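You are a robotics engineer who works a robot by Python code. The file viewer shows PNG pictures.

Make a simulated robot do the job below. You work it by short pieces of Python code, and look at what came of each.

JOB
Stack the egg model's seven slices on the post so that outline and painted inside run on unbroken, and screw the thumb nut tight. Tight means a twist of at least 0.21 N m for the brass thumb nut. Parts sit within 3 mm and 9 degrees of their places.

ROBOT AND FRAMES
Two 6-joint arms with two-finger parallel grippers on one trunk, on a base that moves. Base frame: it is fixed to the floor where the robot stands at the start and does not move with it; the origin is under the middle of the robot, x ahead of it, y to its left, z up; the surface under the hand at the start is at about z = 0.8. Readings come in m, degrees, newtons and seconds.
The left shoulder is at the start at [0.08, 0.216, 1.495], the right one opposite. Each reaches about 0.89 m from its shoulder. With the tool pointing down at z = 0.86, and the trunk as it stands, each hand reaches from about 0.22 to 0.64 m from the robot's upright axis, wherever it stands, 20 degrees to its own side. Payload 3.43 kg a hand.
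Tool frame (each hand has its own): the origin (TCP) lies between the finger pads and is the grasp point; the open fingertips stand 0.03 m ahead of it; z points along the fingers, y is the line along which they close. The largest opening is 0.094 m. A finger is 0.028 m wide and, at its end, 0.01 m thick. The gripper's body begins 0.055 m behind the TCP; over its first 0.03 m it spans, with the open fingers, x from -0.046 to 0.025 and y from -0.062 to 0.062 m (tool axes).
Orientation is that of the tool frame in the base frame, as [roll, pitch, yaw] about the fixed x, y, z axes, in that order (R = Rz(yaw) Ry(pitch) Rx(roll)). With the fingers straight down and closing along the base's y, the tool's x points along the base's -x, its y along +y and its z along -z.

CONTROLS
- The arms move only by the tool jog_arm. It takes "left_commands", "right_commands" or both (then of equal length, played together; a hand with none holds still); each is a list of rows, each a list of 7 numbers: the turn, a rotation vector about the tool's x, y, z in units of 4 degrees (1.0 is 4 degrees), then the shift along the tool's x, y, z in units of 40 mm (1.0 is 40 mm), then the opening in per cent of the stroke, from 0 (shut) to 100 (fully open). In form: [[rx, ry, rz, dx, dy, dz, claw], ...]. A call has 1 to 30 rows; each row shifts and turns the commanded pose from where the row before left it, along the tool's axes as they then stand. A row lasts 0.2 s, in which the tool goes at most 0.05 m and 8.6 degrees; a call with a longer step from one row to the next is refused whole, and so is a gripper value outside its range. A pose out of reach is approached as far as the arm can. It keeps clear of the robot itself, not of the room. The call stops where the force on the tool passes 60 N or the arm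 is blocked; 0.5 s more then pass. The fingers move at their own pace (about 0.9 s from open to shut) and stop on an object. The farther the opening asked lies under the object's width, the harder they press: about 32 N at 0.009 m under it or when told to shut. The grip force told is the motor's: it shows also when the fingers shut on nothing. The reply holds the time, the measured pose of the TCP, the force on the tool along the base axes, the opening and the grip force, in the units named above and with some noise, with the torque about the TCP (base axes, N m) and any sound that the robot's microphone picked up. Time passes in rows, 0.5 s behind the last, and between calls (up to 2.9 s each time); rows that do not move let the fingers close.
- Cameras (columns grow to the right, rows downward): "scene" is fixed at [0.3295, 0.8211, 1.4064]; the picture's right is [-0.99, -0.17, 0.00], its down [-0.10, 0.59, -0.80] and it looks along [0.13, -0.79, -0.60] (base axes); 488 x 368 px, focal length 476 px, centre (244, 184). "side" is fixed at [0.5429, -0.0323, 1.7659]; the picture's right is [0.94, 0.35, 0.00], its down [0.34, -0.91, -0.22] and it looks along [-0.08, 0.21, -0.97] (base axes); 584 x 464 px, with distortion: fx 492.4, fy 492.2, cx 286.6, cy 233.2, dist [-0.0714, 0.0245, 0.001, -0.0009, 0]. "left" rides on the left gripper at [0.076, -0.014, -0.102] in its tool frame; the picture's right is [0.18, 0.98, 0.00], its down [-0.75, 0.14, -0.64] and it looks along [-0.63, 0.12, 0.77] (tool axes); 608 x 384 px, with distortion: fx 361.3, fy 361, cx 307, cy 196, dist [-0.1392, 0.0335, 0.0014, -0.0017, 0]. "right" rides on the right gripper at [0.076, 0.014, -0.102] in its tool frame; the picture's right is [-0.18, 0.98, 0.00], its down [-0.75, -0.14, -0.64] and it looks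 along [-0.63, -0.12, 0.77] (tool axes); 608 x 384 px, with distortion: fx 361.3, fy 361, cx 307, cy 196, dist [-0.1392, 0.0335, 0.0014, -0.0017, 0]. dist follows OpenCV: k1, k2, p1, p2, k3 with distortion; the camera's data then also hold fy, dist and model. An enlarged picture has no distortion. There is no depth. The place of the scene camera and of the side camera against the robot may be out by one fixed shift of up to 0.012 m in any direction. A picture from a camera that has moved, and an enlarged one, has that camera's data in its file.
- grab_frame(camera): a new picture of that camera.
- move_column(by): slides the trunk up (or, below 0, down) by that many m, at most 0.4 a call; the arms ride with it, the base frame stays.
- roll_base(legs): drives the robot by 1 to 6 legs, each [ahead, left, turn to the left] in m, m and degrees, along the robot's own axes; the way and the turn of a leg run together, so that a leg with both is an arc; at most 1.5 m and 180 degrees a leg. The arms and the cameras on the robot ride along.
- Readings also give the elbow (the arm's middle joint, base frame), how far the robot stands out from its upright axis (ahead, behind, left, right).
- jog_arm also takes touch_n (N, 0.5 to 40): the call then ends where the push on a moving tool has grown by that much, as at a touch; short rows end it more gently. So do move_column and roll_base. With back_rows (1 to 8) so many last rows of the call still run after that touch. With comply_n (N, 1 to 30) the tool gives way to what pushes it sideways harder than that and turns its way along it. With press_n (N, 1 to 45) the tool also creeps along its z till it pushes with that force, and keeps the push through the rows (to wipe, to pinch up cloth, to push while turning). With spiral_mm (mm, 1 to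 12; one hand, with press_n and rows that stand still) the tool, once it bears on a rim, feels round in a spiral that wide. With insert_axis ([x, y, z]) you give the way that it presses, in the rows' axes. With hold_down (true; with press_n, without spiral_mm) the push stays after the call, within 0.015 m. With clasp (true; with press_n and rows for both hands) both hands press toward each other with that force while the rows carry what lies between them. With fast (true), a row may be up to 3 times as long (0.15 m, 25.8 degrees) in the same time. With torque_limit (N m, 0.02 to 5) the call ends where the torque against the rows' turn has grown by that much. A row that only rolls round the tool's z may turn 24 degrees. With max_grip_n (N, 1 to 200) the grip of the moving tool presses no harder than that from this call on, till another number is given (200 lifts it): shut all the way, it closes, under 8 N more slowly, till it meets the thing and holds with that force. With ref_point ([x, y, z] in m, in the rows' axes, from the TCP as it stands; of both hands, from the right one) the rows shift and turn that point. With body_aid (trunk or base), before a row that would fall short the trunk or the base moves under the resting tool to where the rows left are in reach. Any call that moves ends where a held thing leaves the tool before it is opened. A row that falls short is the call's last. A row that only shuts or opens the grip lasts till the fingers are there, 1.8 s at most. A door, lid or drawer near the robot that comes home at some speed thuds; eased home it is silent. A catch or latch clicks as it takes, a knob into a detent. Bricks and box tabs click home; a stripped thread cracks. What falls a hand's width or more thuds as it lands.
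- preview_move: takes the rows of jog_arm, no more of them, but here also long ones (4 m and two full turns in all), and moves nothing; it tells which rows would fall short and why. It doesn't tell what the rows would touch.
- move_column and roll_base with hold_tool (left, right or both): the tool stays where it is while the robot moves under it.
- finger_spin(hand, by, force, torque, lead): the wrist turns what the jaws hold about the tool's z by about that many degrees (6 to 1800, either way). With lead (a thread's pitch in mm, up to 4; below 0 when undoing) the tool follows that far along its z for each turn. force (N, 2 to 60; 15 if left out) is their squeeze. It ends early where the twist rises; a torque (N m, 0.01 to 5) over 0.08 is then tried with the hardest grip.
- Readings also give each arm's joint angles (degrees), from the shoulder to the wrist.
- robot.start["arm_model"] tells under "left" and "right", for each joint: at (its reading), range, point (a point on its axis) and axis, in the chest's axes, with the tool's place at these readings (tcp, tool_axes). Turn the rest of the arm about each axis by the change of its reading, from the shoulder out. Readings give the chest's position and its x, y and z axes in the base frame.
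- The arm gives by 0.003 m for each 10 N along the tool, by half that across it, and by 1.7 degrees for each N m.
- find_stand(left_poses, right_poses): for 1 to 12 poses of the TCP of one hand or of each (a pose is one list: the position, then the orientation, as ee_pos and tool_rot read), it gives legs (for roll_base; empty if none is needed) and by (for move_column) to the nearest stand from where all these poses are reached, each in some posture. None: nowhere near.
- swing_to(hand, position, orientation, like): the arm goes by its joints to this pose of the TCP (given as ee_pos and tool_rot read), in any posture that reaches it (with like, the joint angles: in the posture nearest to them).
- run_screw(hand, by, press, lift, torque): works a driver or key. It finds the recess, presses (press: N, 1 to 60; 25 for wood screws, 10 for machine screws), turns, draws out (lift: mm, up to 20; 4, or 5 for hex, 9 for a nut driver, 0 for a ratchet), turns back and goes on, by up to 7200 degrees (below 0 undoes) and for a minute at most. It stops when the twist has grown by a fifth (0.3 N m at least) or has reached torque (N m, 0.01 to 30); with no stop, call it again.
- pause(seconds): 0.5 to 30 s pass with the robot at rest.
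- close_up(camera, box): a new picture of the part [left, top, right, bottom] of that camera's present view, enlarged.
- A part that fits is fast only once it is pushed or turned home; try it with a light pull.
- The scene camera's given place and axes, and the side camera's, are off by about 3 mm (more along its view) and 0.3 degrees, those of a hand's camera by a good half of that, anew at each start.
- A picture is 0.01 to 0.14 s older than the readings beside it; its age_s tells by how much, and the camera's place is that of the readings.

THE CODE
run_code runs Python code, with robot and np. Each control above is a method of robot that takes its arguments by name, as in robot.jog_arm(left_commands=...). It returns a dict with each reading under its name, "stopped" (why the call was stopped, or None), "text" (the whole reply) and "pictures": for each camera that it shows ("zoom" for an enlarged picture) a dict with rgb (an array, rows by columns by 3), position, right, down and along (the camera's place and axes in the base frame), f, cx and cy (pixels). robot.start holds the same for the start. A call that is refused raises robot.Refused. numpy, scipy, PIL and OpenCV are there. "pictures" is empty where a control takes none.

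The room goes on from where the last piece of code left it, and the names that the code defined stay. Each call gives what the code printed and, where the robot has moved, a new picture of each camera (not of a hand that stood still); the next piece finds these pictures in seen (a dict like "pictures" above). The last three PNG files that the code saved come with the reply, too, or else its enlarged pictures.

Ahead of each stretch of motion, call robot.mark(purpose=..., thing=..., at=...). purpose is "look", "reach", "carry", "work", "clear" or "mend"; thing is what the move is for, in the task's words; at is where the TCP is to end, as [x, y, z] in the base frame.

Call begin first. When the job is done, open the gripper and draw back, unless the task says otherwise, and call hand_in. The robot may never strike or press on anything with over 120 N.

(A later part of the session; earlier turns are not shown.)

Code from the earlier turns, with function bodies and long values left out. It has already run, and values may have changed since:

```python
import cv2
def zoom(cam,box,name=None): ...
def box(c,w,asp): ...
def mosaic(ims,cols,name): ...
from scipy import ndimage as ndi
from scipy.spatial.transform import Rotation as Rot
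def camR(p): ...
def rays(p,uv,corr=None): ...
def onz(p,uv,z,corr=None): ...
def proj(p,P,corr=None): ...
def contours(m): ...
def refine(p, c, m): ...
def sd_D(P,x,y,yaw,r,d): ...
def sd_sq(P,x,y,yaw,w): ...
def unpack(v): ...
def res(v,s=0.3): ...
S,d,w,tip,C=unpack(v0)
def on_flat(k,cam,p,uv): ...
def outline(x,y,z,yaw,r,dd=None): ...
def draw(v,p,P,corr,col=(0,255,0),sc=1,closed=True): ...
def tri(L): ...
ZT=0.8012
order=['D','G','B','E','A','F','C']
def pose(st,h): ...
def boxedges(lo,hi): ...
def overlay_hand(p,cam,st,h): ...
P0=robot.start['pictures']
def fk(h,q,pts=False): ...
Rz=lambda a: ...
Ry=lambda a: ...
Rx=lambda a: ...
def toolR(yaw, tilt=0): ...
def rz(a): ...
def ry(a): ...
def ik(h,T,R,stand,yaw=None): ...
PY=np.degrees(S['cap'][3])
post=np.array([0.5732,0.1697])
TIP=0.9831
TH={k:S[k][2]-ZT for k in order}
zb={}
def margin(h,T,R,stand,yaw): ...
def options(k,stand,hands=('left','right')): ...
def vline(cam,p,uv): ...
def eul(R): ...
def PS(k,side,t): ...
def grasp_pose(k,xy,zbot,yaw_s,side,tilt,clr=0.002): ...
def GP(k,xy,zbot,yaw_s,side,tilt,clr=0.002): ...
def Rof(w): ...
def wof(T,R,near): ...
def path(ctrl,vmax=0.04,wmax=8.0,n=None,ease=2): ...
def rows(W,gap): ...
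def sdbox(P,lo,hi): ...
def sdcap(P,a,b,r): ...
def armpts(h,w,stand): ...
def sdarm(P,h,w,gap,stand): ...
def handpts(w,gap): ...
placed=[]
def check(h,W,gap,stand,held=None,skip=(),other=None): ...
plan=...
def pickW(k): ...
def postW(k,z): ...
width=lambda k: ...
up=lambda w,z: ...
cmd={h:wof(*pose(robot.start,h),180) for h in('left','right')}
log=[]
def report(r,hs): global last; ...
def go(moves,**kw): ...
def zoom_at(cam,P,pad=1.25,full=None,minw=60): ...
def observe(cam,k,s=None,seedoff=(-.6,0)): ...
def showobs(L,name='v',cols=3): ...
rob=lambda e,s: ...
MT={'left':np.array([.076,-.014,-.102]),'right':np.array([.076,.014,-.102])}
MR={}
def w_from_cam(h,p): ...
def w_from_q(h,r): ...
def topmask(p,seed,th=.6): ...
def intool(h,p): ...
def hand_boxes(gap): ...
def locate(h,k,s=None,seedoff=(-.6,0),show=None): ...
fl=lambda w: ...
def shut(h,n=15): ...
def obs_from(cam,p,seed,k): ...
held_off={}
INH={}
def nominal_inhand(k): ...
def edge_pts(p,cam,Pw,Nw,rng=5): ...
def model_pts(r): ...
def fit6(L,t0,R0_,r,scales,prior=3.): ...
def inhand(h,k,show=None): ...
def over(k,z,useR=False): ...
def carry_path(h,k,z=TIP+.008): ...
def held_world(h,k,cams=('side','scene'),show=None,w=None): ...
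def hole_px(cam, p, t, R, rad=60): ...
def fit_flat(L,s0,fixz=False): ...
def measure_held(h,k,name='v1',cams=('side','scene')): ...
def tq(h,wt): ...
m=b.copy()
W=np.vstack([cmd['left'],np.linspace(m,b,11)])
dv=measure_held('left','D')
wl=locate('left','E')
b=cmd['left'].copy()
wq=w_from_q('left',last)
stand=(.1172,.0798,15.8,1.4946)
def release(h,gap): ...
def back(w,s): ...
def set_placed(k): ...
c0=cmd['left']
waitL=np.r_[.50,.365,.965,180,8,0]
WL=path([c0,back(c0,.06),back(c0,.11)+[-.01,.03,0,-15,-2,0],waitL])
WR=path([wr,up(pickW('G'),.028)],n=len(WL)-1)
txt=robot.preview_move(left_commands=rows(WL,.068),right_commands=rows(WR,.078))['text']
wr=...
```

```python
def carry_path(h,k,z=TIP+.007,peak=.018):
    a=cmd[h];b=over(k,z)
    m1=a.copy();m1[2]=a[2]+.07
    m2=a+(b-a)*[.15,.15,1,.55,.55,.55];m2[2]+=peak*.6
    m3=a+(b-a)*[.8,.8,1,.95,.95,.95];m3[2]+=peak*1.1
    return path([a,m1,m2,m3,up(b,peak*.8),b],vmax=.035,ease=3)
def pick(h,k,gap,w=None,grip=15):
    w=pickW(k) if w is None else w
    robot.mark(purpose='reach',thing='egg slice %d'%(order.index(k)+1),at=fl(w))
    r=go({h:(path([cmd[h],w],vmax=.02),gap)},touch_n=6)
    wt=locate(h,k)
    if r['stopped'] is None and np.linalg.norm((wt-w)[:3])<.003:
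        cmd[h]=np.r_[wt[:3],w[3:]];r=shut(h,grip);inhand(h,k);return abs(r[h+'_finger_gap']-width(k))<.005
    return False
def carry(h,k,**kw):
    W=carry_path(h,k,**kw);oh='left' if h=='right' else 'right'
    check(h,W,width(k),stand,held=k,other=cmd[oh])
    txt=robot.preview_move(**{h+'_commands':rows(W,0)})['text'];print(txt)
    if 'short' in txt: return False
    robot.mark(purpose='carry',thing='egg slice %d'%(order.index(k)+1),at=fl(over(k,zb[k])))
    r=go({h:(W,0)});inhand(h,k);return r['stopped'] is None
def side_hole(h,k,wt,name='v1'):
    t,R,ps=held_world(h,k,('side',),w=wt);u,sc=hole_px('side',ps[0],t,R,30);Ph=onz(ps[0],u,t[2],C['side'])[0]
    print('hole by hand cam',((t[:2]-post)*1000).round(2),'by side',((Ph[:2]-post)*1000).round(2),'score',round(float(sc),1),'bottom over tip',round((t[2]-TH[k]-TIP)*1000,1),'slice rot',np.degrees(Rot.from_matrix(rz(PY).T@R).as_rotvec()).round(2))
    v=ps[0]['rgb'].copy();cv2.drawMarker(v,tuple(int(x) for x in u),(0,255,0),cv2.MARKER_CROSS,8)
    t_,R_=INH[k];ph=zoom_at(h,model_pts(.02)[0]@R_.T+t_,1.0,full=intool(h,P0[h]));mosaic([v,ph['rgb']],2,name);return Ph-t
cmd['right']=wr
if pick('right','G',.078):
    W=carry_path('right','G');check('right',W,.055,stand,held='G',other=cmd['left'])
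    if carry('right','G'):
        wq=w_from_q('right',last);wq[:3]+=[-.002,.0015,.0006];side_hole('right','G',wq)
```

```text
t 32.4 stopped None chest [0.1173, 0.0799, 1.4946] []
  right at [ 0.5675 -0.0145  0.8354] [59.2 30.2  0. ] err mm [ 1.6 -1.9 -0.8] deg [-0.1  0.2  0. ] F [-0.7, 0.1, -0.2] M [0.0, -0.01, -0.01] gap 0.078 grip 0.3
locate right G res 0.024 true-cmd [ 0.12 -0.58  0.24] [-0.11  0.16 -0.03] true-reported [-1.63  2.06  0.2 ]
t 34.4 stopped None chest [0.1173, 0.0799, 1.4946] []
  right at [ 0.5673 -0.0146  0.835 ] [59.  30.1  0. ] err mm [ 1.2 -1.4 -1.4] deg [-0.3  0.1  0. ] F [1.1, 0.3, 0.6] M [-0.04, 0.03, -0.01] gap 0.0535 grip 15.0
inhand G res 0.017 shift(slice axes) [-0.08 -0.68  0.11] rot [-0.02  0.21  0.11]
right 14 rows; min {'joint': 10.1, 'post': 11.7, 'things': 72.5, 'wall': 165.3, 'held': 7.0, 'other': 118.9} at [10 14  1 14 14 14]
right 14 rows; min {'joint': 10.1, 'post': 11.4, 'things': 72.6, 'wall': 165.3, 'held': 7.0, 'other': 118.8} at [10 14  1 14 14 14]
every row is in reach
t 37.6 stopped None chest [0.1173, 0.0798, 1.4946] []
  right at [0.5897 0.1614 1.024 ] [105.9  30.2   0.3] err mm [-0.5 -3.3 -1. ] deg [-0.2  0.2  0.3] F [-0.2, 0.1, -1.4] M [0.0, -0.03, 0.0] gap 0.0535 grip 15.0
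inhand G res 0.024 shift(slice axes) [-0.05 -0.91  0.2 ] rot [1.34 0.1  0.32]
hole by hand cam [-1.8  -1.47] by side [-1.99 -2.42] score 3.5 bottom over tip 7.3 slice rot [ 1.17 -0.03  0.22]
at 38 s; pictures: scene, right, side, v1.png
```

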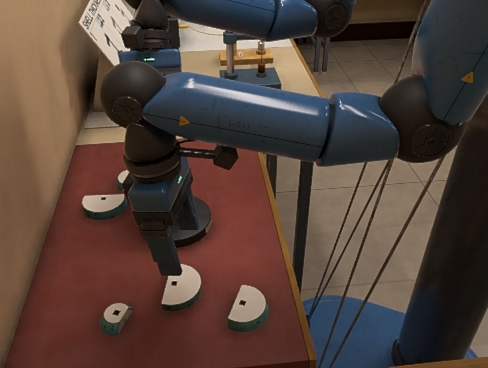

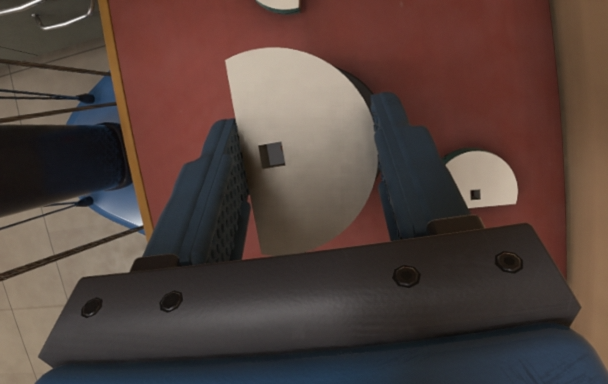

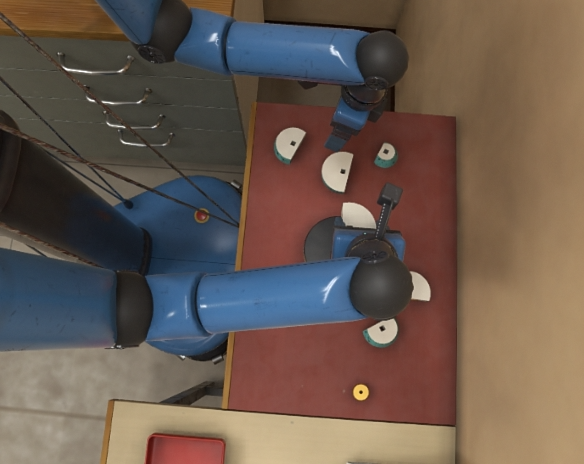

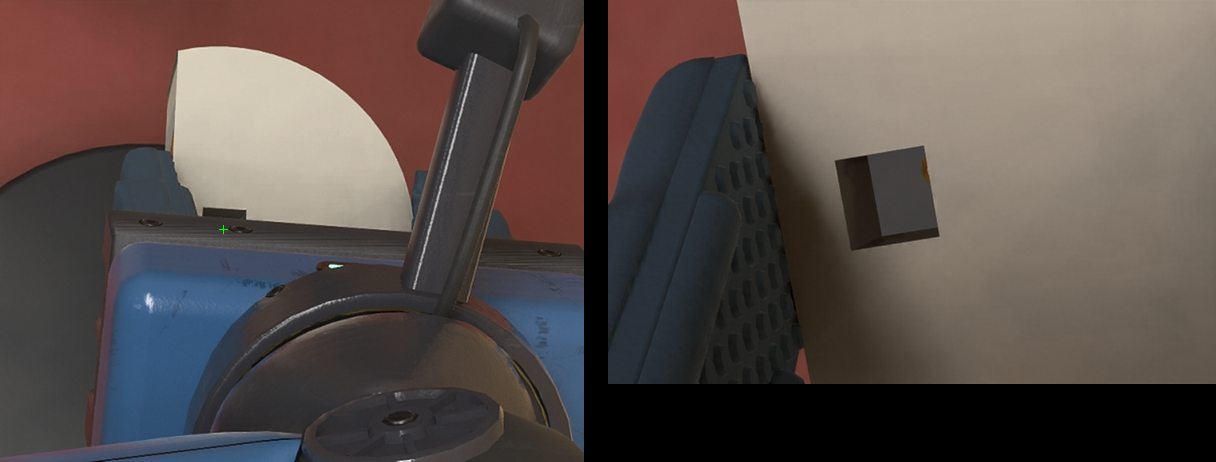

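```python
L=[];wr=locate('right','D',s=np.r_[.6873,.3098,.8185,4.2166,.03788],show=L) if False else None
pr=robot.grab_frame(camera='right')['pictures']['right']
for k in 'ABCEF': print(k,proj(pr,S[k][:3],C['right']))
wr=locate('right','E',show=L);tq('right',wr);side_hole('right','G',wr);showobs(L,'v2',1)
```

```text
A [[167.5491 -65.97  ]]
B [[285.7219 -38.062 ]]
C [[ 371.5316 -110.7805]]
E [[475.1152 193.9631]]
F [[429.0668 273.2233]]
locate right E res 0.022 true-cmd [-1.91 -2.11 -0.35] [-0.05  0.05  0.25] true-reported [-0.12  0.28 -0.88]
true-q [-2.32  1.12  0.11] [-8.9, 8.4, 0.0, 99.1, 30.4, -100.9, 106.4]
hole by hand cam [-2.14 -1.95] by side [-1.92 -2.25] score 3.5 bottom over tip 6.8 slice rot [ 1.3  -0.12  0.4 ]
at 38 s; pictures: v1.png, v2.png
```

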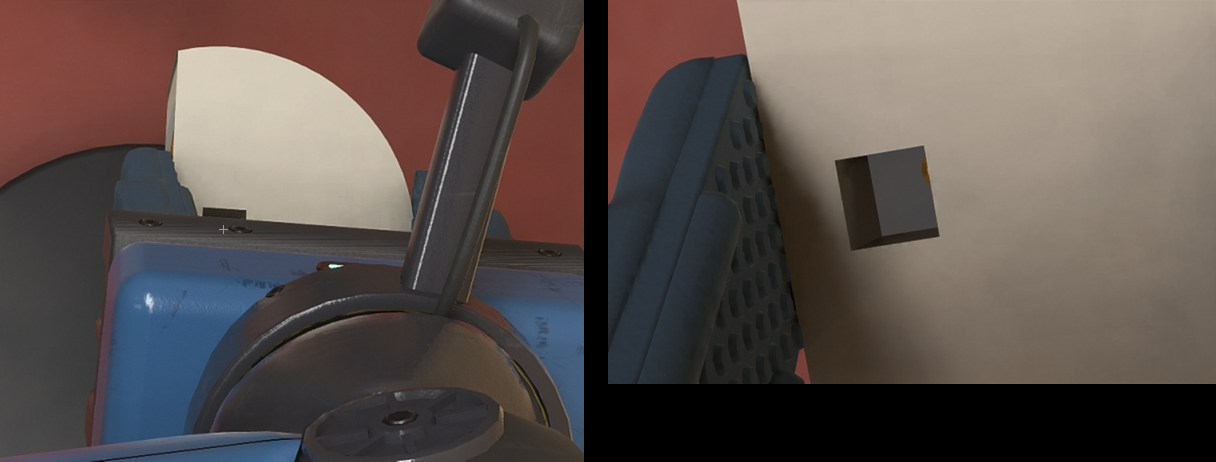

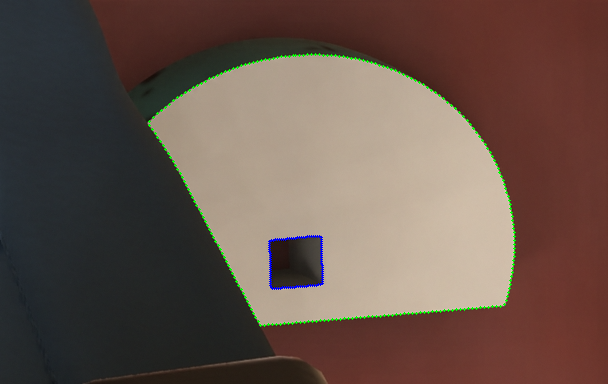

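```python
def aligned(h,k,z,gain=(.5,.5,1)):
    w=cmd[h];R=Rof(w)@INH[k][1];e=Rot.from_matrix(rz(PY).T@R).as_rotvec()
    Rn=rz(PY)@Rot.from_rotvec(e*(1-np.array(gain))).as_matrix()@INH[k][1].T
    b=wof(w[:3],Rn,w[3]);b[:3]=np.r_[post,z]-Rn@held_off[k];return b
def onto_stud(h,k,gain=(.5,.5,1),z=.970):
    b=aligned(h,k,z,gain);m=b.copy();m[2]=cmd[h][2]-.002
    return go({h:(np.array([cmd[h],m,(m+b)/2,b]),0)},touch_n=4)
def stud_offset(h,k,wt):
    t,R=INH[k];p=intool(h,zoom_at(h,model_pts(.02)[0]@R.T+t,1.0,full=intool(h,P0[h])))
    Rw=Rof(wt);q=dict(p);q['position']=wt[:3]+Rw@MT[h];q['right'],q['down'],q['along']=(Rw@MR[h]).T
    u=proj(q,np.r_[post,TIP],C[h])[0];im=cv2.GaussianBlur(p['rgb'].astype(np.float32),(0,0),1)
    yy,xx=np.mgrid[:im.shape[0],:im.shape[1]];near=np.hypot(xx-u[0],yy-u[1])<40
    f=np.where(near&(im[...,2]<.72*im[...,0]),im[...,1],0);m=ndi.binary_opening(f>.82*f.max(),iterations=3);lab,n=ndi.label(m)
    v=p['rgb'].copy();cv2.drawMarker(v,tuple(int(x) for x in u),(255,0,255),cv2.MARKER_CROSS,8)
    if n==0: return None,v
    m=lab==1+np.argmax(ndi.sum(m,lab,range(1,n+1)));c=np.array([xx[m].mean(),yy[m].mean()])+.5
    cv2.drawMarker(v,tuple(int(x) for x in c),(0,160,0),cv2.MARKER_TILTED_CROSS,8)
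    e=np.r_[post,TIP]-onz(q,c,TIP,C[h])[0];hb=wt[:3]+Rw@held_off[k]
    print('stud says true-est',(e*1000).round(2),'area',m.sum(),'hole bottom off post',((hb+e)[:2]-post)*1000);return e,v
def slide(h,k,extra=.0004):
    b=cmd[h].copy();b[:3]=np.r_[post,zb[k]-extra]-Rof(b)@held_off[k]
    m=b.copy();m[2]=cmd[h][2]-.002;n=int(min(29,np.ceil((m[2]-b[2])/.005)))
    return go({h:(np.vstack([cmd[h],np.linspace(m,b,n+1)]),0)},touch_n=4.5)
cmd['right']=wr+[.0001,-.00015,0,0,0,0]
r=onto_stud('right','G')
inhand('right','G');wr=locate('right','E');tq('right',wr);e,v=stud_offset('right','G',wr);mosaic([v],1,'v1')
if r['stopped'] is None and e is not None and np.linalg.norm(e)<.001:
    wr[:3]+=e;cmd['right']=wr;qoff=(wr-w_from_q('right',last))
    r=slide('right','G');inhand('right','G')
    wq=w_from_q('right',last)+qoff;print('slice bottom',wq[:3]+Rof(wq)@held_off['G'],zb['G'])
```

```text
t 38.8 stopped None chest [0.1175, 0.08, 1.4946] []
  right at [0.5927 0.164  1.0057] [105.4  30.6   0.2] err mm [ 2.3 -0.4  1.1] deg [-0.2 -0.1  0. ] F [-0.6, 0.0, -0.1] M [-0.02, -0.01, 0.01] gap 0.0535 grip 15.6
inhand G res 0.037 shift(slice axes) [ -0.73  -2.48 -12.53] rot [-15.2    7.32  13.01]
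locate right E res 0.022 true-cmd [ 0.98  0.35 -0.22] [-0.06 -0.   -0.07] true-reported [-2.03  0.43  0.38]
true-q [-2.9   0.13 -0.52] [-8.9, 8.4, 0.0, 95.4, 30.5, -97.3, 104.9]
stud says true-est [0.24 0.29 0.  ] area 1194 hole bottom off post [1.6232 8.1248]
t 39.9 stopped stopped in row 2 (right hand): the force on the tool changed by as much as was asked; the commanded pose now lies on the row's line, as far along as the tool got chest [0.1174, 0.0796, 1.4946] []
  right at [0.5925 0.1619 1.0023] [105.5  30.8   0.2] err mm [ 2.5  5.  90.6] deg [-0.1  0.1  0.1] F [-0.1, 2.5, 0.0] M [0.02, 0.03, -0.06] gap 0.0535 grip 15.4
inhand G res 0.029 shift(slice axes) [ -0.7   -2.21 -11.51] rot [-14.12   6.9   11.77]
slice bottom [0.5743 0.1743 0.9571] 0.8655925651336416
at 40 s; pictures: scene, right, side, v1.png
```

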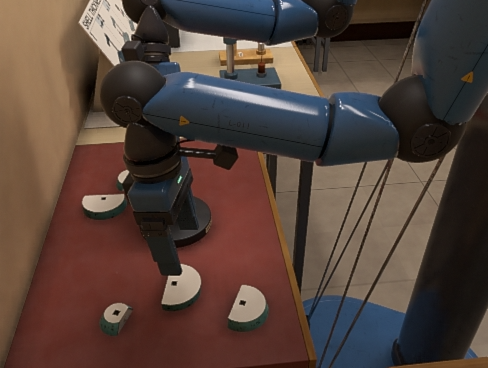

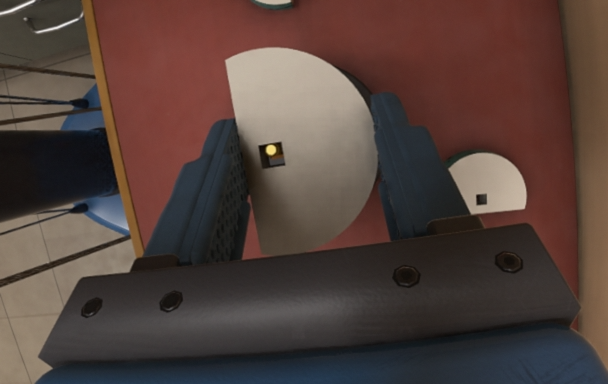

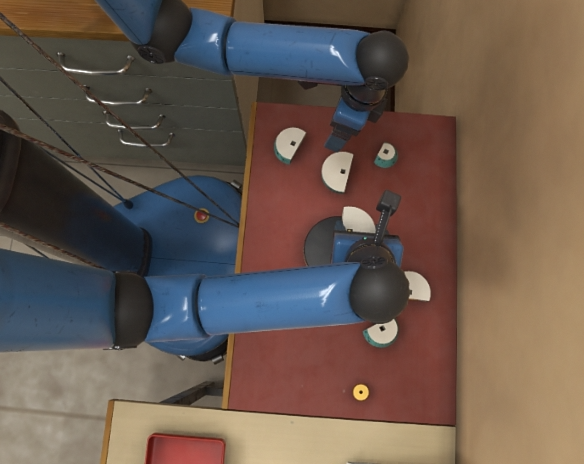

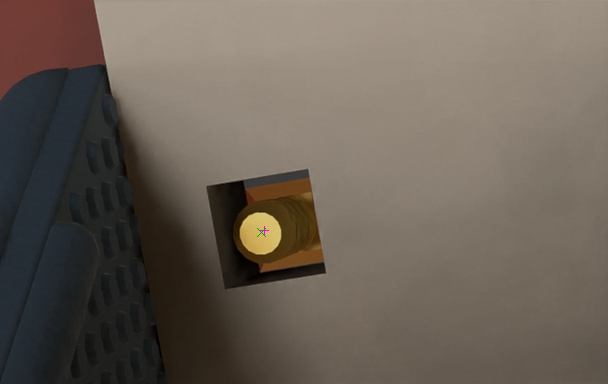

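```python
print(log[-1][-900:])
def inhand(h,k,show=None,fresh=False):
    t0,R0_=nominal_inhand(k);r=S[k][4];Po,No,Pi,Ni=model_pts(r)
    p=intool(h,zoom_at(h,Po@R0_.T+t0,1.25,full=intool(h,P0[h])))
    t,R=(t0,R0_) if fresh or k not in INH else INH[k]
    for rng,sc,pr in((12,(1,.3),.1),(5,(.2,.1),.5),(3,(.06,),1)):
        o=dict(cam=h,k=k,p=p,o=edge_pts(p,h,Po@R.T+t,No@R.T,rng),i=edge_pts(p,h,Pi@R.T+t,Ni@R.T,rng))
        t,R,e=fit6([o],t,R,r,sc,pr)
    rot=np.degrees(Rot.from_matrix(R0_.T@R).as_rotvec())
    print('inhand',k,'res',e.round(3),'n',len(o['o']),len(o['i']),'shift(slice axes)',((t-t0)@R0_*1000).round(2),'rot',rot.round(2))
    if show is not None: show.append(o)
    if np.linalg.norm(t-t0)>.003 or np.linalg.norm(rot)>5 or e>.05:
        showobs([o],'bad',1);raise RuntimeError('in-hand fit doubtful')
    INH[k]=(t,R);held_off[k]=t-R[:,2]*TH[k];return t,R
L=[];inhand('right','G',L,fresh=True)
wr=locate('right','E');tq('right',wr);e,v=stud_offset('right','G',wr);mosaic([v],1,'v1');showobs(L,'v2',1);print(wr[:3]+Rof(wr)@held_off['G'])
```

```text
: 0.1
left_joint angles: [-8.1, 7.1, 0.0, 94.2, -1.1, -109.3, -8.0]
left_elbow: [0.2147, 0.3188, 1.1401]
right_ee_pos: [0.5925, 0.1619, 1.0023]
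right_tool_rot: [-179.8, -30.8, 105.5]
right_contact_force: [-0.1, 2.5, 0.0]
right_wrist_torque: [0.02, 0.03, -0.06]
right_finger_gap: 0.0535
right_grasp_force: 15.4
right_joint angles: [-8.5, 8.1, 0.0, 95.4, 30.7, -97.2, 104.5]
right_elbow: [0.3323, -0.0711, 1.1399]
right joints allow a turn about the tool's z of: [60.0, -270.0]
trunk travel left (down, up): [-0.826, 0.014]
robot x, y, heading: [0.1164, 0.0784, 15.8]
stands out: [0.529, 0.386, 0.382, 0.372]
chest position: [0.1174, 0.0796, 1.4946]
chest axes: [[0.9623, 0.2719, -0.0002], [-0.2719, 0.9623, 0.0002], [0.0003, -0.0002, 1.0]]
stopped in row 2 (right hand): the force on the tool changed by as much as was asked; the commanded pose now lies on the row's line, as far along as the tool got
inhand G res 0.004 n 172 56 shift(slice axes) [-0.09 -0.73  0.03] rot [-0.08  0.36  0.14]
locate right E res 0.019 true-cmd [ 1.29  5.18 91.17] [-0.04  0.11 -0.01] true-reported [-1.57  0.04 -0.81]
true-q [-2.4   0.53 -0.31] [-8.5, 8.1, 0.0, 95.4, 30.7, -97.2, 104.5]
stud says true-est [0.16 0.24 0.  ] area 1005 hole bottom off post [ 1.135  -1.6565]
[0.5742 0.1678 0.9681]
at 40 s; pictures: v1.png, v2.png
```

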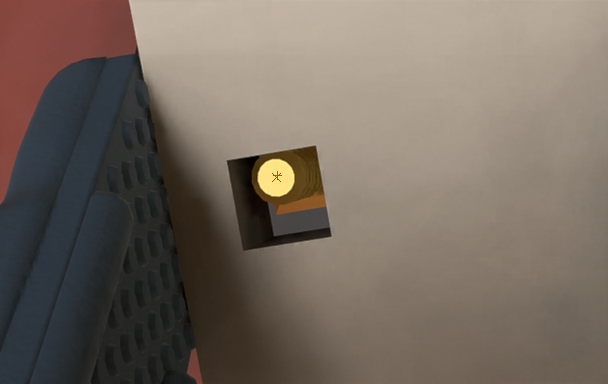

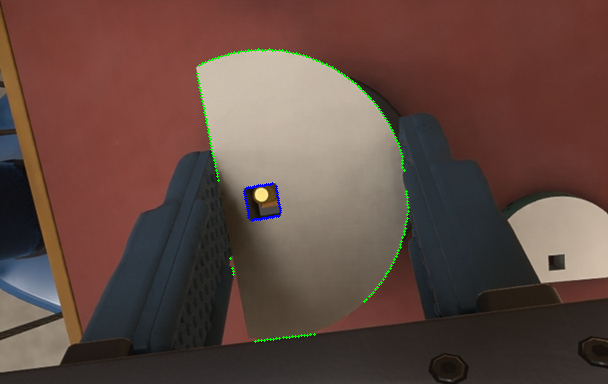

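```python
wr[:3]+=e;wr[1]-=.0006;cmd['right']=wr
b=aligned('right','G',.945,(1,.5,1));m=b.copy();m[2]=wr[2]-.0005
r=go({'right':(np.vstack([wr,np.linspace(m,b,6)]),0)},touch_n=6)
wr=locate('right','E');tq('right',wr);wr[:3]+=e;print(wr[:3]+Rof(wr)@held_off['G'])
if r['stopped'] is None and np.linalg.norm(r['right_contact_force'])<3.5:
    cmd['right']=wr;qoff=(wr-w_from_q('right',last))
    r=slide('right','G')
    wq=w_from_q('right',last)+qoff;print('slice bottom',wq[:3]+Rof(wq)@held_off['G'],zb['G'])
```

```text
t 41.5 stopped None chest [0.1175, 0.0799, 1.4946] []
  right at [0.5914 0.1646 0.9809] [105.8  30.1   0.3] err mm [ 1.1 -0.   1. ] deg [0.  0.2 0. ] F [-0.9, -0.4, -0.3] M [-0.01, 0.0, 0.02] gap 0.0535 grip 15.0
locate right E res 0.022 true-cmd [-0.53  0.28  0.64] [0.18 0.12 0.  ] true-reported [-2.04  1.73 -1.36]
true-q [-2.42  0.61 -0.01] [-9.2, 8.0, 0.0, 91.7, 29.8, -94.1, 102.7]
[0.5728 0.1702 0.9457]
t 45.3 stopped None chest [0.1166, 0.0803, 1.4957] []
  right at [0.5914 0.1626 0.8999] [105.8  30.2   0.3] err mm [ 1.1 -2.  -0.2] deg [-0.2  0.2  0. ] F [-0.7, 2.3, -0.3] M [0.08, 0.03, -0.01] gap 0.0535 grip 15.0
slice bottom [0.5718 0.1696 0.8664] 0.8655925651336416
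at 45 s; pictures: scene, right, side, 173_zoom.png
```

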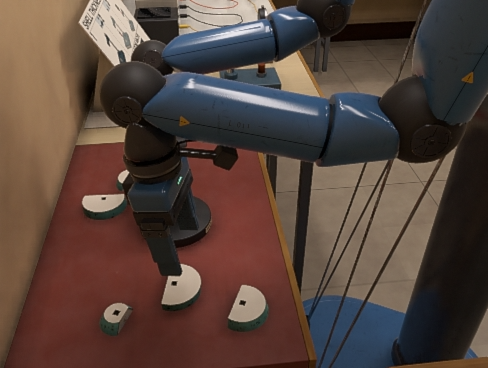

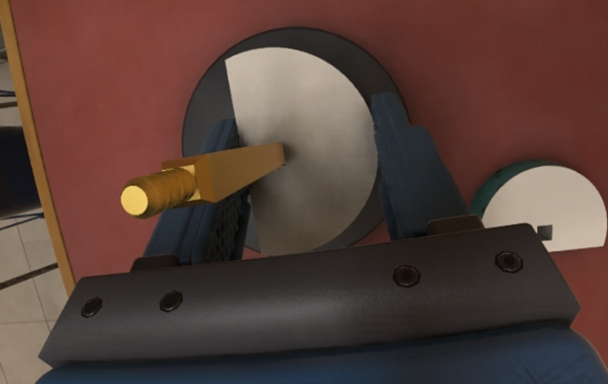

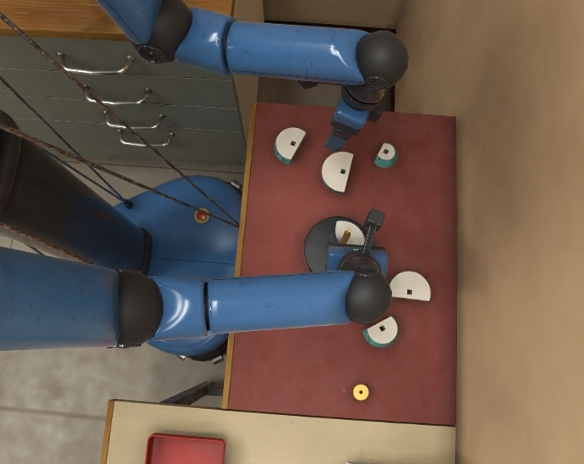

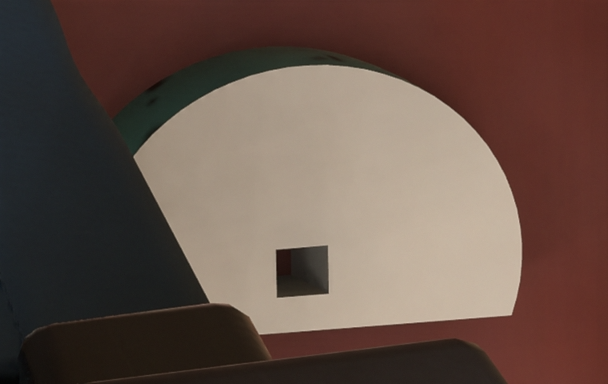

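```python
wl=locate('left','B');tq('left',wl);cmd['left']=wl
c0=cmd['right'];waitR=np.r_[.645,.01,.945,150,5,0]
cR=[c0,back(c0,.055),back(c0,.09)+[.012,-.04,0,10,-4,0],waitR]
wB=pickW('B');cL=[wl,up(wB,.10)+[-.005,.02,0,25,-10,0],up(wB,.028)]
n=max(len(path(cR)),len(path(cL)))-1;WR=path(cR,n=n);WL=path(cL,n=n)
placed.append('G');check('right',WR,.072,stand,other=WL);check('left',WL,.08,stand,other=WR)
check('left',np.linspace(postW('B',TIP+.025),postW('B',zb['B']),4),.06,stand,other=waitR,skip='B');placed.pop()
txt=robot.preview_move(left_commands=rows(WL,.08),right_commands=rows(WR,.078))['text'];print(txt)
```

```text
locate left B res 0.024 true-cmd [ 2.39 -2.14 -0.29] [-0.17  0.18 -0.01] true-reported [0.55 1.03 3.58]
true-q [-0.04  0.29  1.02] [-8.1, 7.1, 0.0, 94.2, -1.1, -109.3, -8.0]
right 14 rows; min {'joint': 10.1, 'post': 10.6, 'things': 45.8, 'wall': 130.7, 'held': 9000.0, 'other': 95.3} at [ 9  0  0 10  0  0]
left 14 rows; min {'joint': 5.2, 'post': 51.4, 'things': 18.8, 'wall': 163.0, 'held': 9000.0, 'other': 94.0} at [ 0 14 14  5  0  0]
left 3 rows; min {'joint': 15.0, 'post': 1.8, 'things': 65.3, 'wall': 164.6, 'held': 9000.0, 'other': 23.4} at [0 3 3 0 0 3]
every row is in reach
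at 45 s; pictures: scene, side, 177_zoom.png
```

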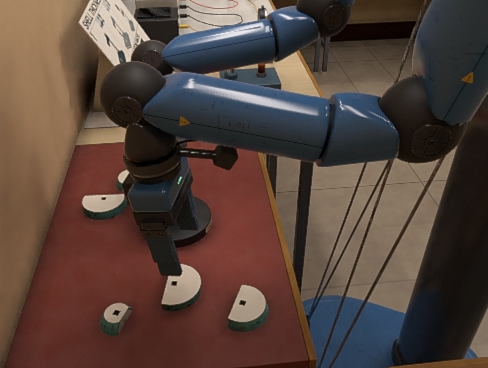

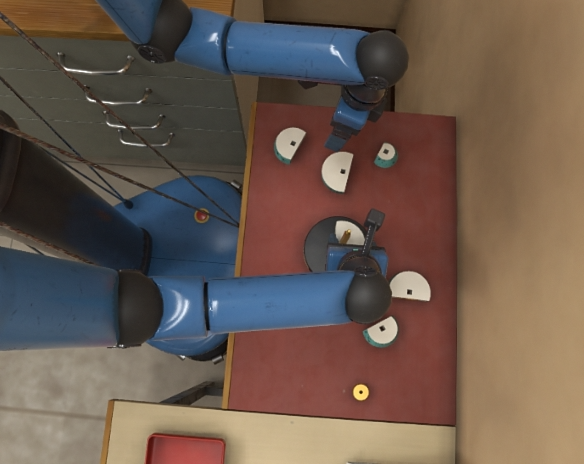

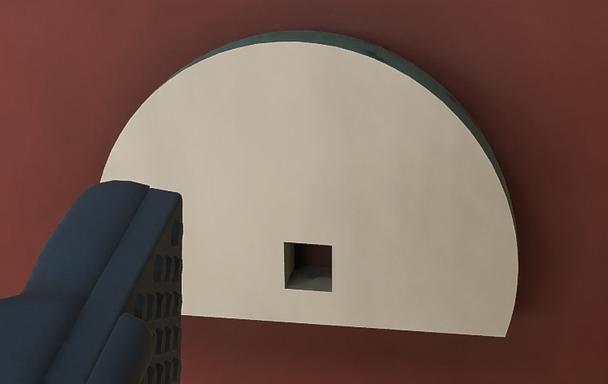

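```python
plan['B']=('left',1,28,0)
waitR=np.r_[.655,-.02,.945,170,0,0]
cR=[c0,back(c0,.055),back(c0,.09)+[.012,-.04,0,10,-4,0],waitR]
wB=pickW('B');cL=[wl,up(wB,.10)+[-.005,.02,0,25,-10,0],up(wB,.028)]
n=max(len(path(cR)),len(path(cL)))-1;WR=path(cR,n=n);WL=path(cL,n=n)
placed.append('G');check('right',WR,.072,stand,other=WL);check('left',WL,.08,stand,other=WR);check('left',[wB],.08,stand,skip='B')
check('left',np.linspace(postW('B',TIP+.025),postW('B',zb['B']),4),.06,stand,other=waitR,skip='B');placed.pop()
txt=robot.preview_move(left_commands=rows(WL,.08),right_commands=rows(WR,.078))['text'];print(txt)
if 'short' not in txt:
    robot.mark(purpose='clear',thing='egg slice 2',at=fl(waitR))
    release('right',.072);set_placed('G')
    r=go({'left':(WL,.08),'right':(WR,np.r_[[.072]*5,[.08]*(n-5)])})
    L=[];wl=locate('left','B',show=L);tq('left',wl)
    L+=[observe('side','G',seedoff=(-.6,.3))];L[-1]['i']=None;s,e=fit_flat(L[1:],S['G'],fixz=True);print((s-S['G'])[:3]*1000,np.degrees(s-S['G'])[3]);showobs(L,'v1')
```

```text
right 14 rows; min {'joint': 8.9, 'post': 10.6, 'things': 45.8, 'wall': 128.7, 'held': 9000.0, 'other': 95.3} at [8 0 0 8 0 0]
left 14 rows; min {'joint': 5.1, 'post': 41.9, 'things': 18.8, 'wall': 161.4, 'held': 9000.0, 'other': 94.0} at [ 2 14 14  5  0  0]
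left 0 rows; min {'joint': 31.0, 'post': 28.9, 'things': 32.3, 'wall': 192.0, 'held': 9000.0, 'other': 9000.0} at [0 0 0 0 0 0]
left 3 rows; min {'joint': 16.4, 'post': 6.6, 'things': 65.3, 'wall': 164.6, 'held': 9000.0, 'other': 88.3} at [0 3 3 0 0 3]
every row is in reach
t 46.0 stopped None chest [0.1161, 0.0794, 1.4958] []
  right at [0.5912 0.1613 0.9012] [105.7  29.8   0.3] err mm [ 0.9 -3.3  1.1] deg [-0.3 -0.2  0. ] F [0.4, 0.6, 0.9] M [-0.02, -0.01, 0.02] gap 0.0722 grip 0.1
t 49.4 stopped None chest [0.1159, 0.0797, 1.4958] []
  left at [0.5139 0.3152 0.8618] [95.9 28.   0.1] err mm [-0.7 -1.5 -2.5] deg [ 0.3 -0.   0.1] F [-0.2, 0.4, -0.2] M [-0.01, -0.03, 0.05] gap 0.0797 grip 0.0
  right at [ 0.6552 -0.0215  0.9464] [169.8  -0.3   0.2] err mm [ 0.2 -1.5  1.4] deg [-0.2 -0.3  0.2] F [-0.3, -0.2, 0.4] M [0.0, -0.01, -0.02] gap 0.0805 grip 0.0
locate left B res 0.02 true-cmd [-1.32 -2.23 -0.02] [ 0.1  -0.11  0.08] true-reported [-0.55 -0.37  3.26]
true-q [-1.23 -0.59  0.53] [-28.7, 9.6, 0.0, 68.8, -26.4, -88.3, -68.0]
[-0.2378 -0.3556  0.    ] 0.02578313666160576
at 49 s; pictures: scene, right, left, side, v1.png
```

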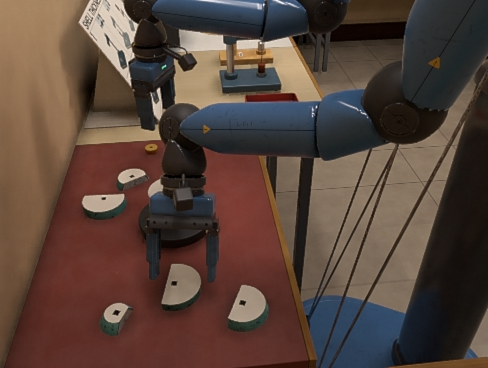

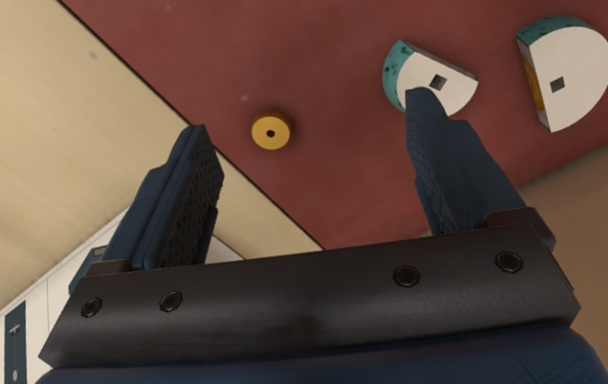

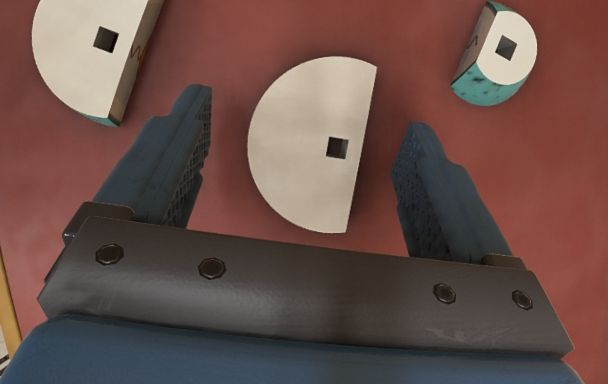

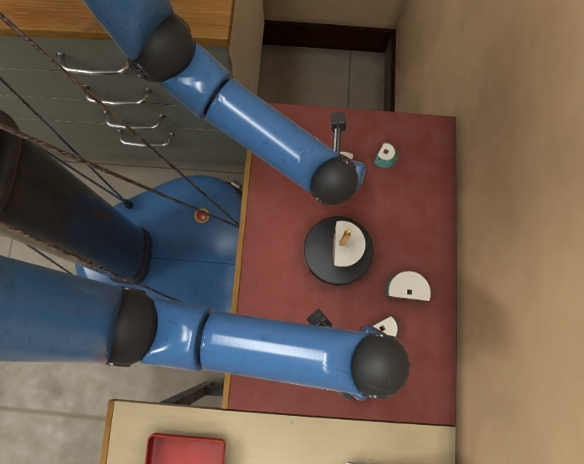

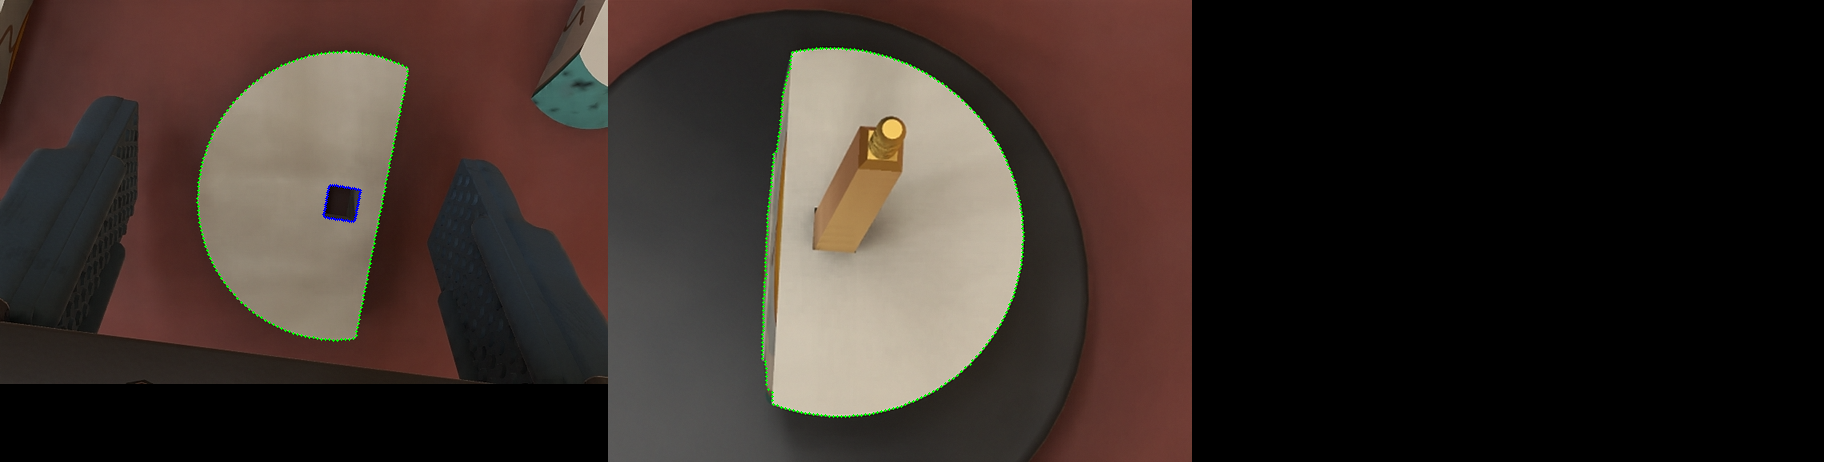

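```python
stand=(.116,.0797,15.8,1.4957)
cmd['left']=wl
ok=pick('left','B',.08);print(ok)
a=cmd['left'];b=over('B',TIP+.007)
def cpathB(z1,t1,z2,t2):
    return path([a,up(a,.04),np.r_[a[:2]+[.01,.0],z1,150,t1,0],np.r_[a[:2]+[.03,-.02],z2,235,t2,0],np.r_[b[:2]+[-.012,.04],b[2]+.018,280,26,0],up(b,.015),b],vmax=.035,ease=3)
for pr_ in((.91,8,.98,8),(.90,12,.97,12),(.90,15,.96,15),(.91,5,.97,10)):
    W=cpathB(*pr_);check('left',W,.055,stand,held='B',other=cmd['right'])
```

```text
t 51.0 stopped None chest [0.116, 0.0797, 1.4958] []
  left at [0.516  0.3177 0.8344] [95.5 28.1  0.1] err mm [ 1.4  1.  -1.9] deg [-0.1  0.1  0.1] F [-0.6, 0.1, -0.1] M [0.04, 0.0, 0.04] gap 0.0797 grip 0.1
locate left B res 0.026 true-cmd [-0.06  0.78 -0.35] [-0.26 -0.02  0.03] true-reported [-0.77 -0.07  2.15]
t 53.3 stopped None chest [0.1157, 0.0797, 1.4958] []
  left at [0.5163 0.317  0.8339] [95.6 28.  -0.1] err mm [ 1.7 -0.5 -2. ] deg [-0.   0.  -0.1] F [-0.5, -0.1, 0.8] M [0.01, 0.06, -0.01] gap 0.0542 grip 16.1
inhand B res 0.004 n 183 56 shift(slice axes) [-0.14 -0.59 -0.06] rot [0.24 0.13 0.3 ]
True
left 29 rows; min {'joint': 4.9, 'post': 11.2, 'things': 39.7, 'wall': 136.9, 'held': 7.0, 'other': 110.7} at [22 29  0 22 29 29]
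left 29 rows; min {'joint': 5.3, 'post': 11.2, 'things': 39.7, 'wall': 134.3, 'held': 7.0, 'other': 110.7} at [21 29  0 21 29 29]
left 29 rows; min {'joint': 5.9, 'post': 11.2, 'things': 39.7, 'wall': 131.9, 'held': 7.0, 'other': 110.7} at [21 29  0 21 29 29]
left 29 rows; min {'joint': 5.6, 'post': 11.2, 'things': 39.7, 'wall': 135.9, 'held': 7.0, 'other': 110.7} at [22 29  0 22 29 29]
at 53 s; pictures: scene, left, side, 190_zoom.png, 192_zoom.png
```

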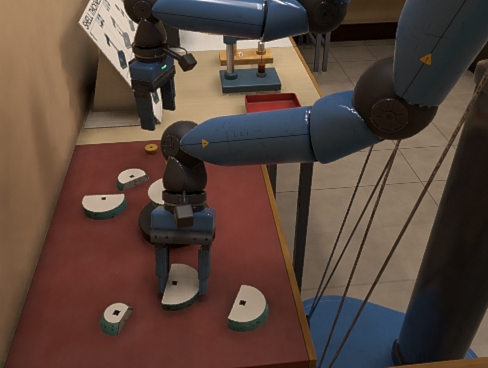

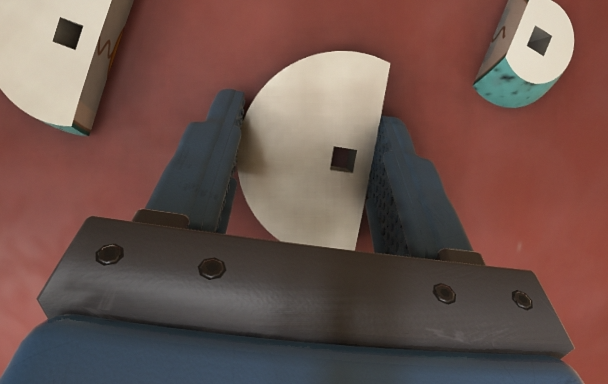

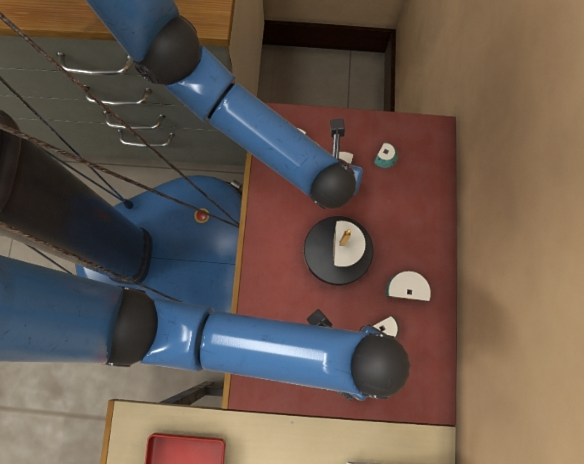

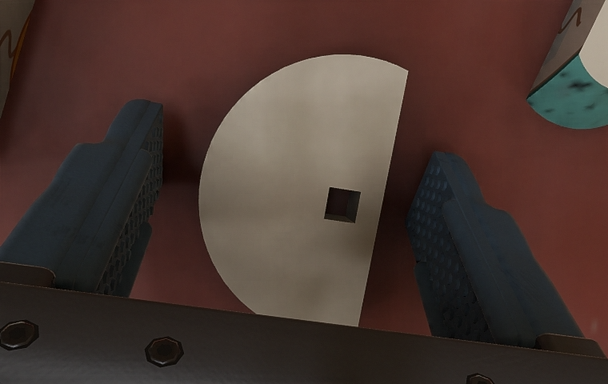

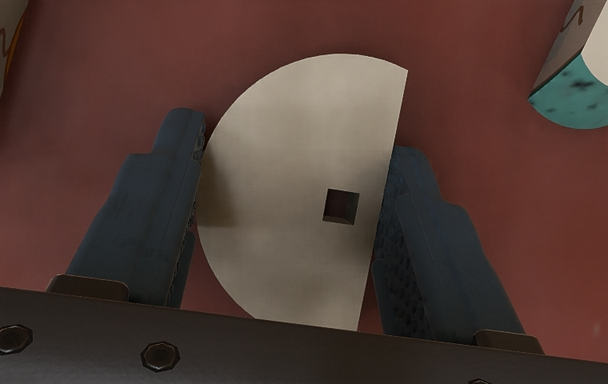

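```python
W=cpathB(.91,15,.965,15);check('left',W,.055,stand,held='B',other=cmd['right'])
Pb=np.vstack([model_pts(S['B'][4])[0]-[0,0,TH['B']]])@INH['B'][1].T+INH['B'][0]
print([round(((Pb@Rof(w).T+w[:3])[:,2].min()-ZT)*1000) for w in W])
txt=robot.preview_move(left_commands=rows(W,0))['text'];print(txt)
if 'short' not in txt:
    robot.mark(purpose='carry',thing='egg slice 3',at=fl(over('B',zb['B'])))
    r=go({'left':(W,0)});inhand('left','B')
    wl=locate('left','E');tq('left',wl);dv=side_hole('left','B',wl)
```

```text
left 29 rows; min {'joint': 5.1, 'post': 11.2, 'things': 39.7, 'wall': 131.9, 'held': 7.0, 'other': 110.7} at [20 29  0 21 29 29]
[-1, 8, 22, 33, 42, 49, 54, 58, 62, 67, 71, 75, 80, 85, 90, 96, 102, 108, 115, 123, 132, 141, 152, 164, 176, 189, 198, 201, 195, 189]
every row is in reach
t 59.5 stopped None chest [0.1162, 0.0799, 1.4958] []
  left at [0.5866 0.1812 1.0233] [286.3  28.    0. ] err mm [ 0.8  0.4 -1.9] deg [0.2 0.  0. ] F [0.5, 1.2, 0.1] M [-0.02, 0.04, -0.01] gap 0.0542 grip 16.0
inhand B res 0.006 n 170 56 shift(slice axes) [-0.13 -0.66 -0.12] rot [0.15 0.   0.29]
locate left E res 0.021 true-cmd [-1.2   2.74 -0.1 ] [ 0.07  0.03 -0.08] true-reported [-1.19  2.5   1.85]
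true-q [-1.32  3.18 -0.04] [-20.6, 12.0, 0.0, 94.9, 26.2, -95.4, 116.2]
hole by hand cam [-1.29  2.84] by side [-1.35  2.57] score 5.9 bottom over tip 6.9 slice rot [ 0.18 -0.07  0.33]
at 60 s; pictures: scene, left, side, v1.png
```

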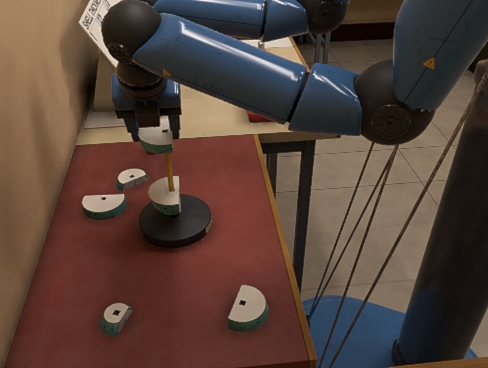

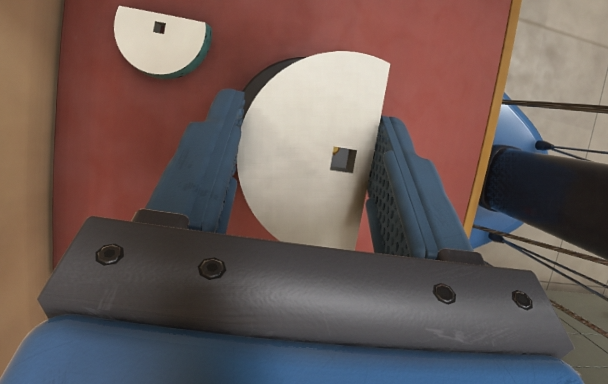

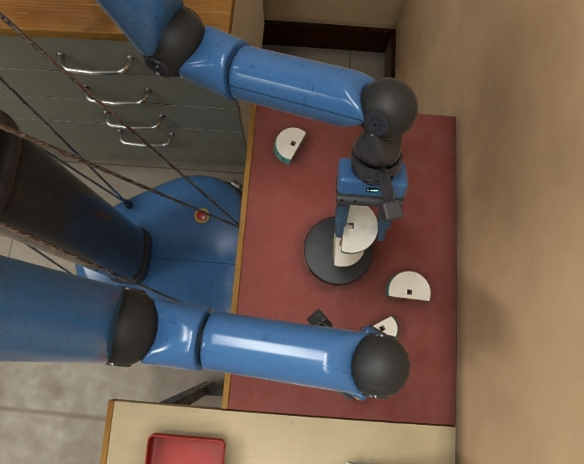

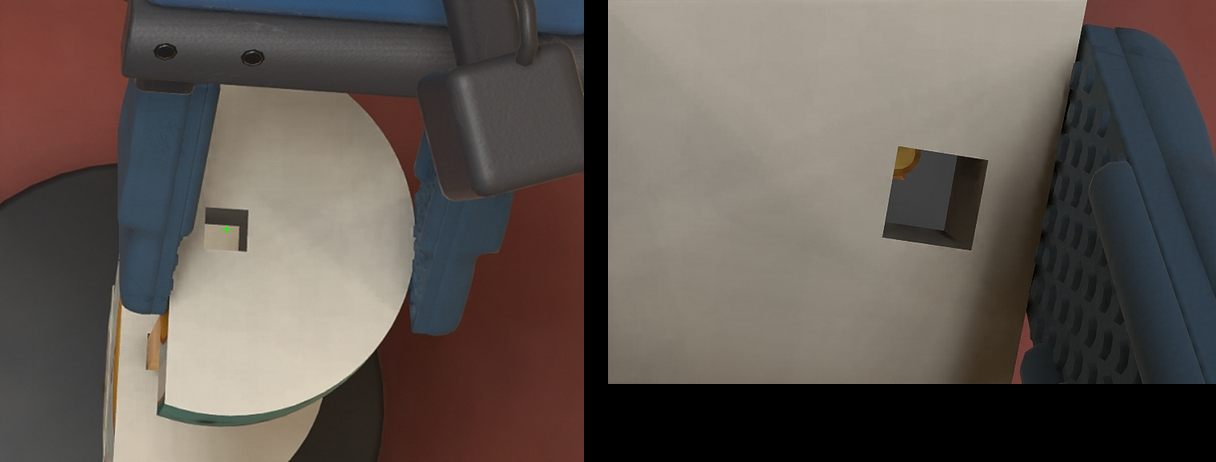

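```python
def thread(h,k,loc,gain=(0,0,1)):
    r=onto_stud(h,k,gain)
    if r['stopped']: return False
    inhand(h,k);wt=loc();tq(h,wt);e,v=stud_offset(h,k,wt);mosaic([v],1,'v1')
    if e is None or np.linalg.norm(e)>.0009: print('stud check disagrees');return False
    wt[:3]+=e;off=(wt[:3]+Rof(wt)@held_off[k])[:2]-post
    if np.linalg.norm(off)>.0025: print('too far');return False
    cmd[h]=wt;qoff=wt-w_from_q(h,last)
    r=slide(h,k);wq=w_from_q(h,last)+qoff;hb=wq[:3]+Rof(wq)@held_off[k];print('slice bottom',hb,zb[k])
    if r['stopped']: cmd[h]=wq
    return abs(hb[2]-zb[k])<.0015
wl[:3]+=dv/2;cmd['left']=wl
ok=thread('left','B',lambda:locate('left','E'));print(ok)
```

```text
t 60.9 stopped None chest [0.1162, 0.0797, 1.4958] []
  left at [0.5892 0.1784 1.0027] [285.7  28.   -0. ] err mm [ 3.3 -2.3 -2.5] deg [-0.1 -0.   0.1] F [-0.3, 0.0, -1.1] M [0.01, 0.02, 0.02] gap 0.0542 grip 16.2
inhand B res 0.002 n 175 56 shift(slice axes) [-0.13 -0.66 -0.13] rot [0.19 0.1  0.3 ]
locate left E res 0.019 true-cmd [ 0.43  0.54 -1.17] [-0.18 -0.    0.04] true-reported [-1.88  4.31  2.73]
true-q [-1.39  2.76 -0.05] [-20.8, 12.0, 0.0, 91.1, 26.1, -92.2, 114.3]
stud says true-est [ 0.02 -0.26  0.  ] area 975 hole bottom off post [0.4692 0.3219]
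t 64.8 stopped None chest [0.116, 0.0795, 1.4958] []
  left at [0.5883 0.1775 0.9175] [285.6  28.2  -0. ] err mm [ 2.4 -3.2 -0.9] deg [-0.   0.2  0. ] F [-1.6, -1.1, -1.3] M [-0.02, 0.05, -0.01] gap 0.0542 grip 15.9
slice bottom [0.5739 0.1698 0.8845] 0.8836491156200329
True
at 65 s; pictures: scene, left, side, v1.png
```

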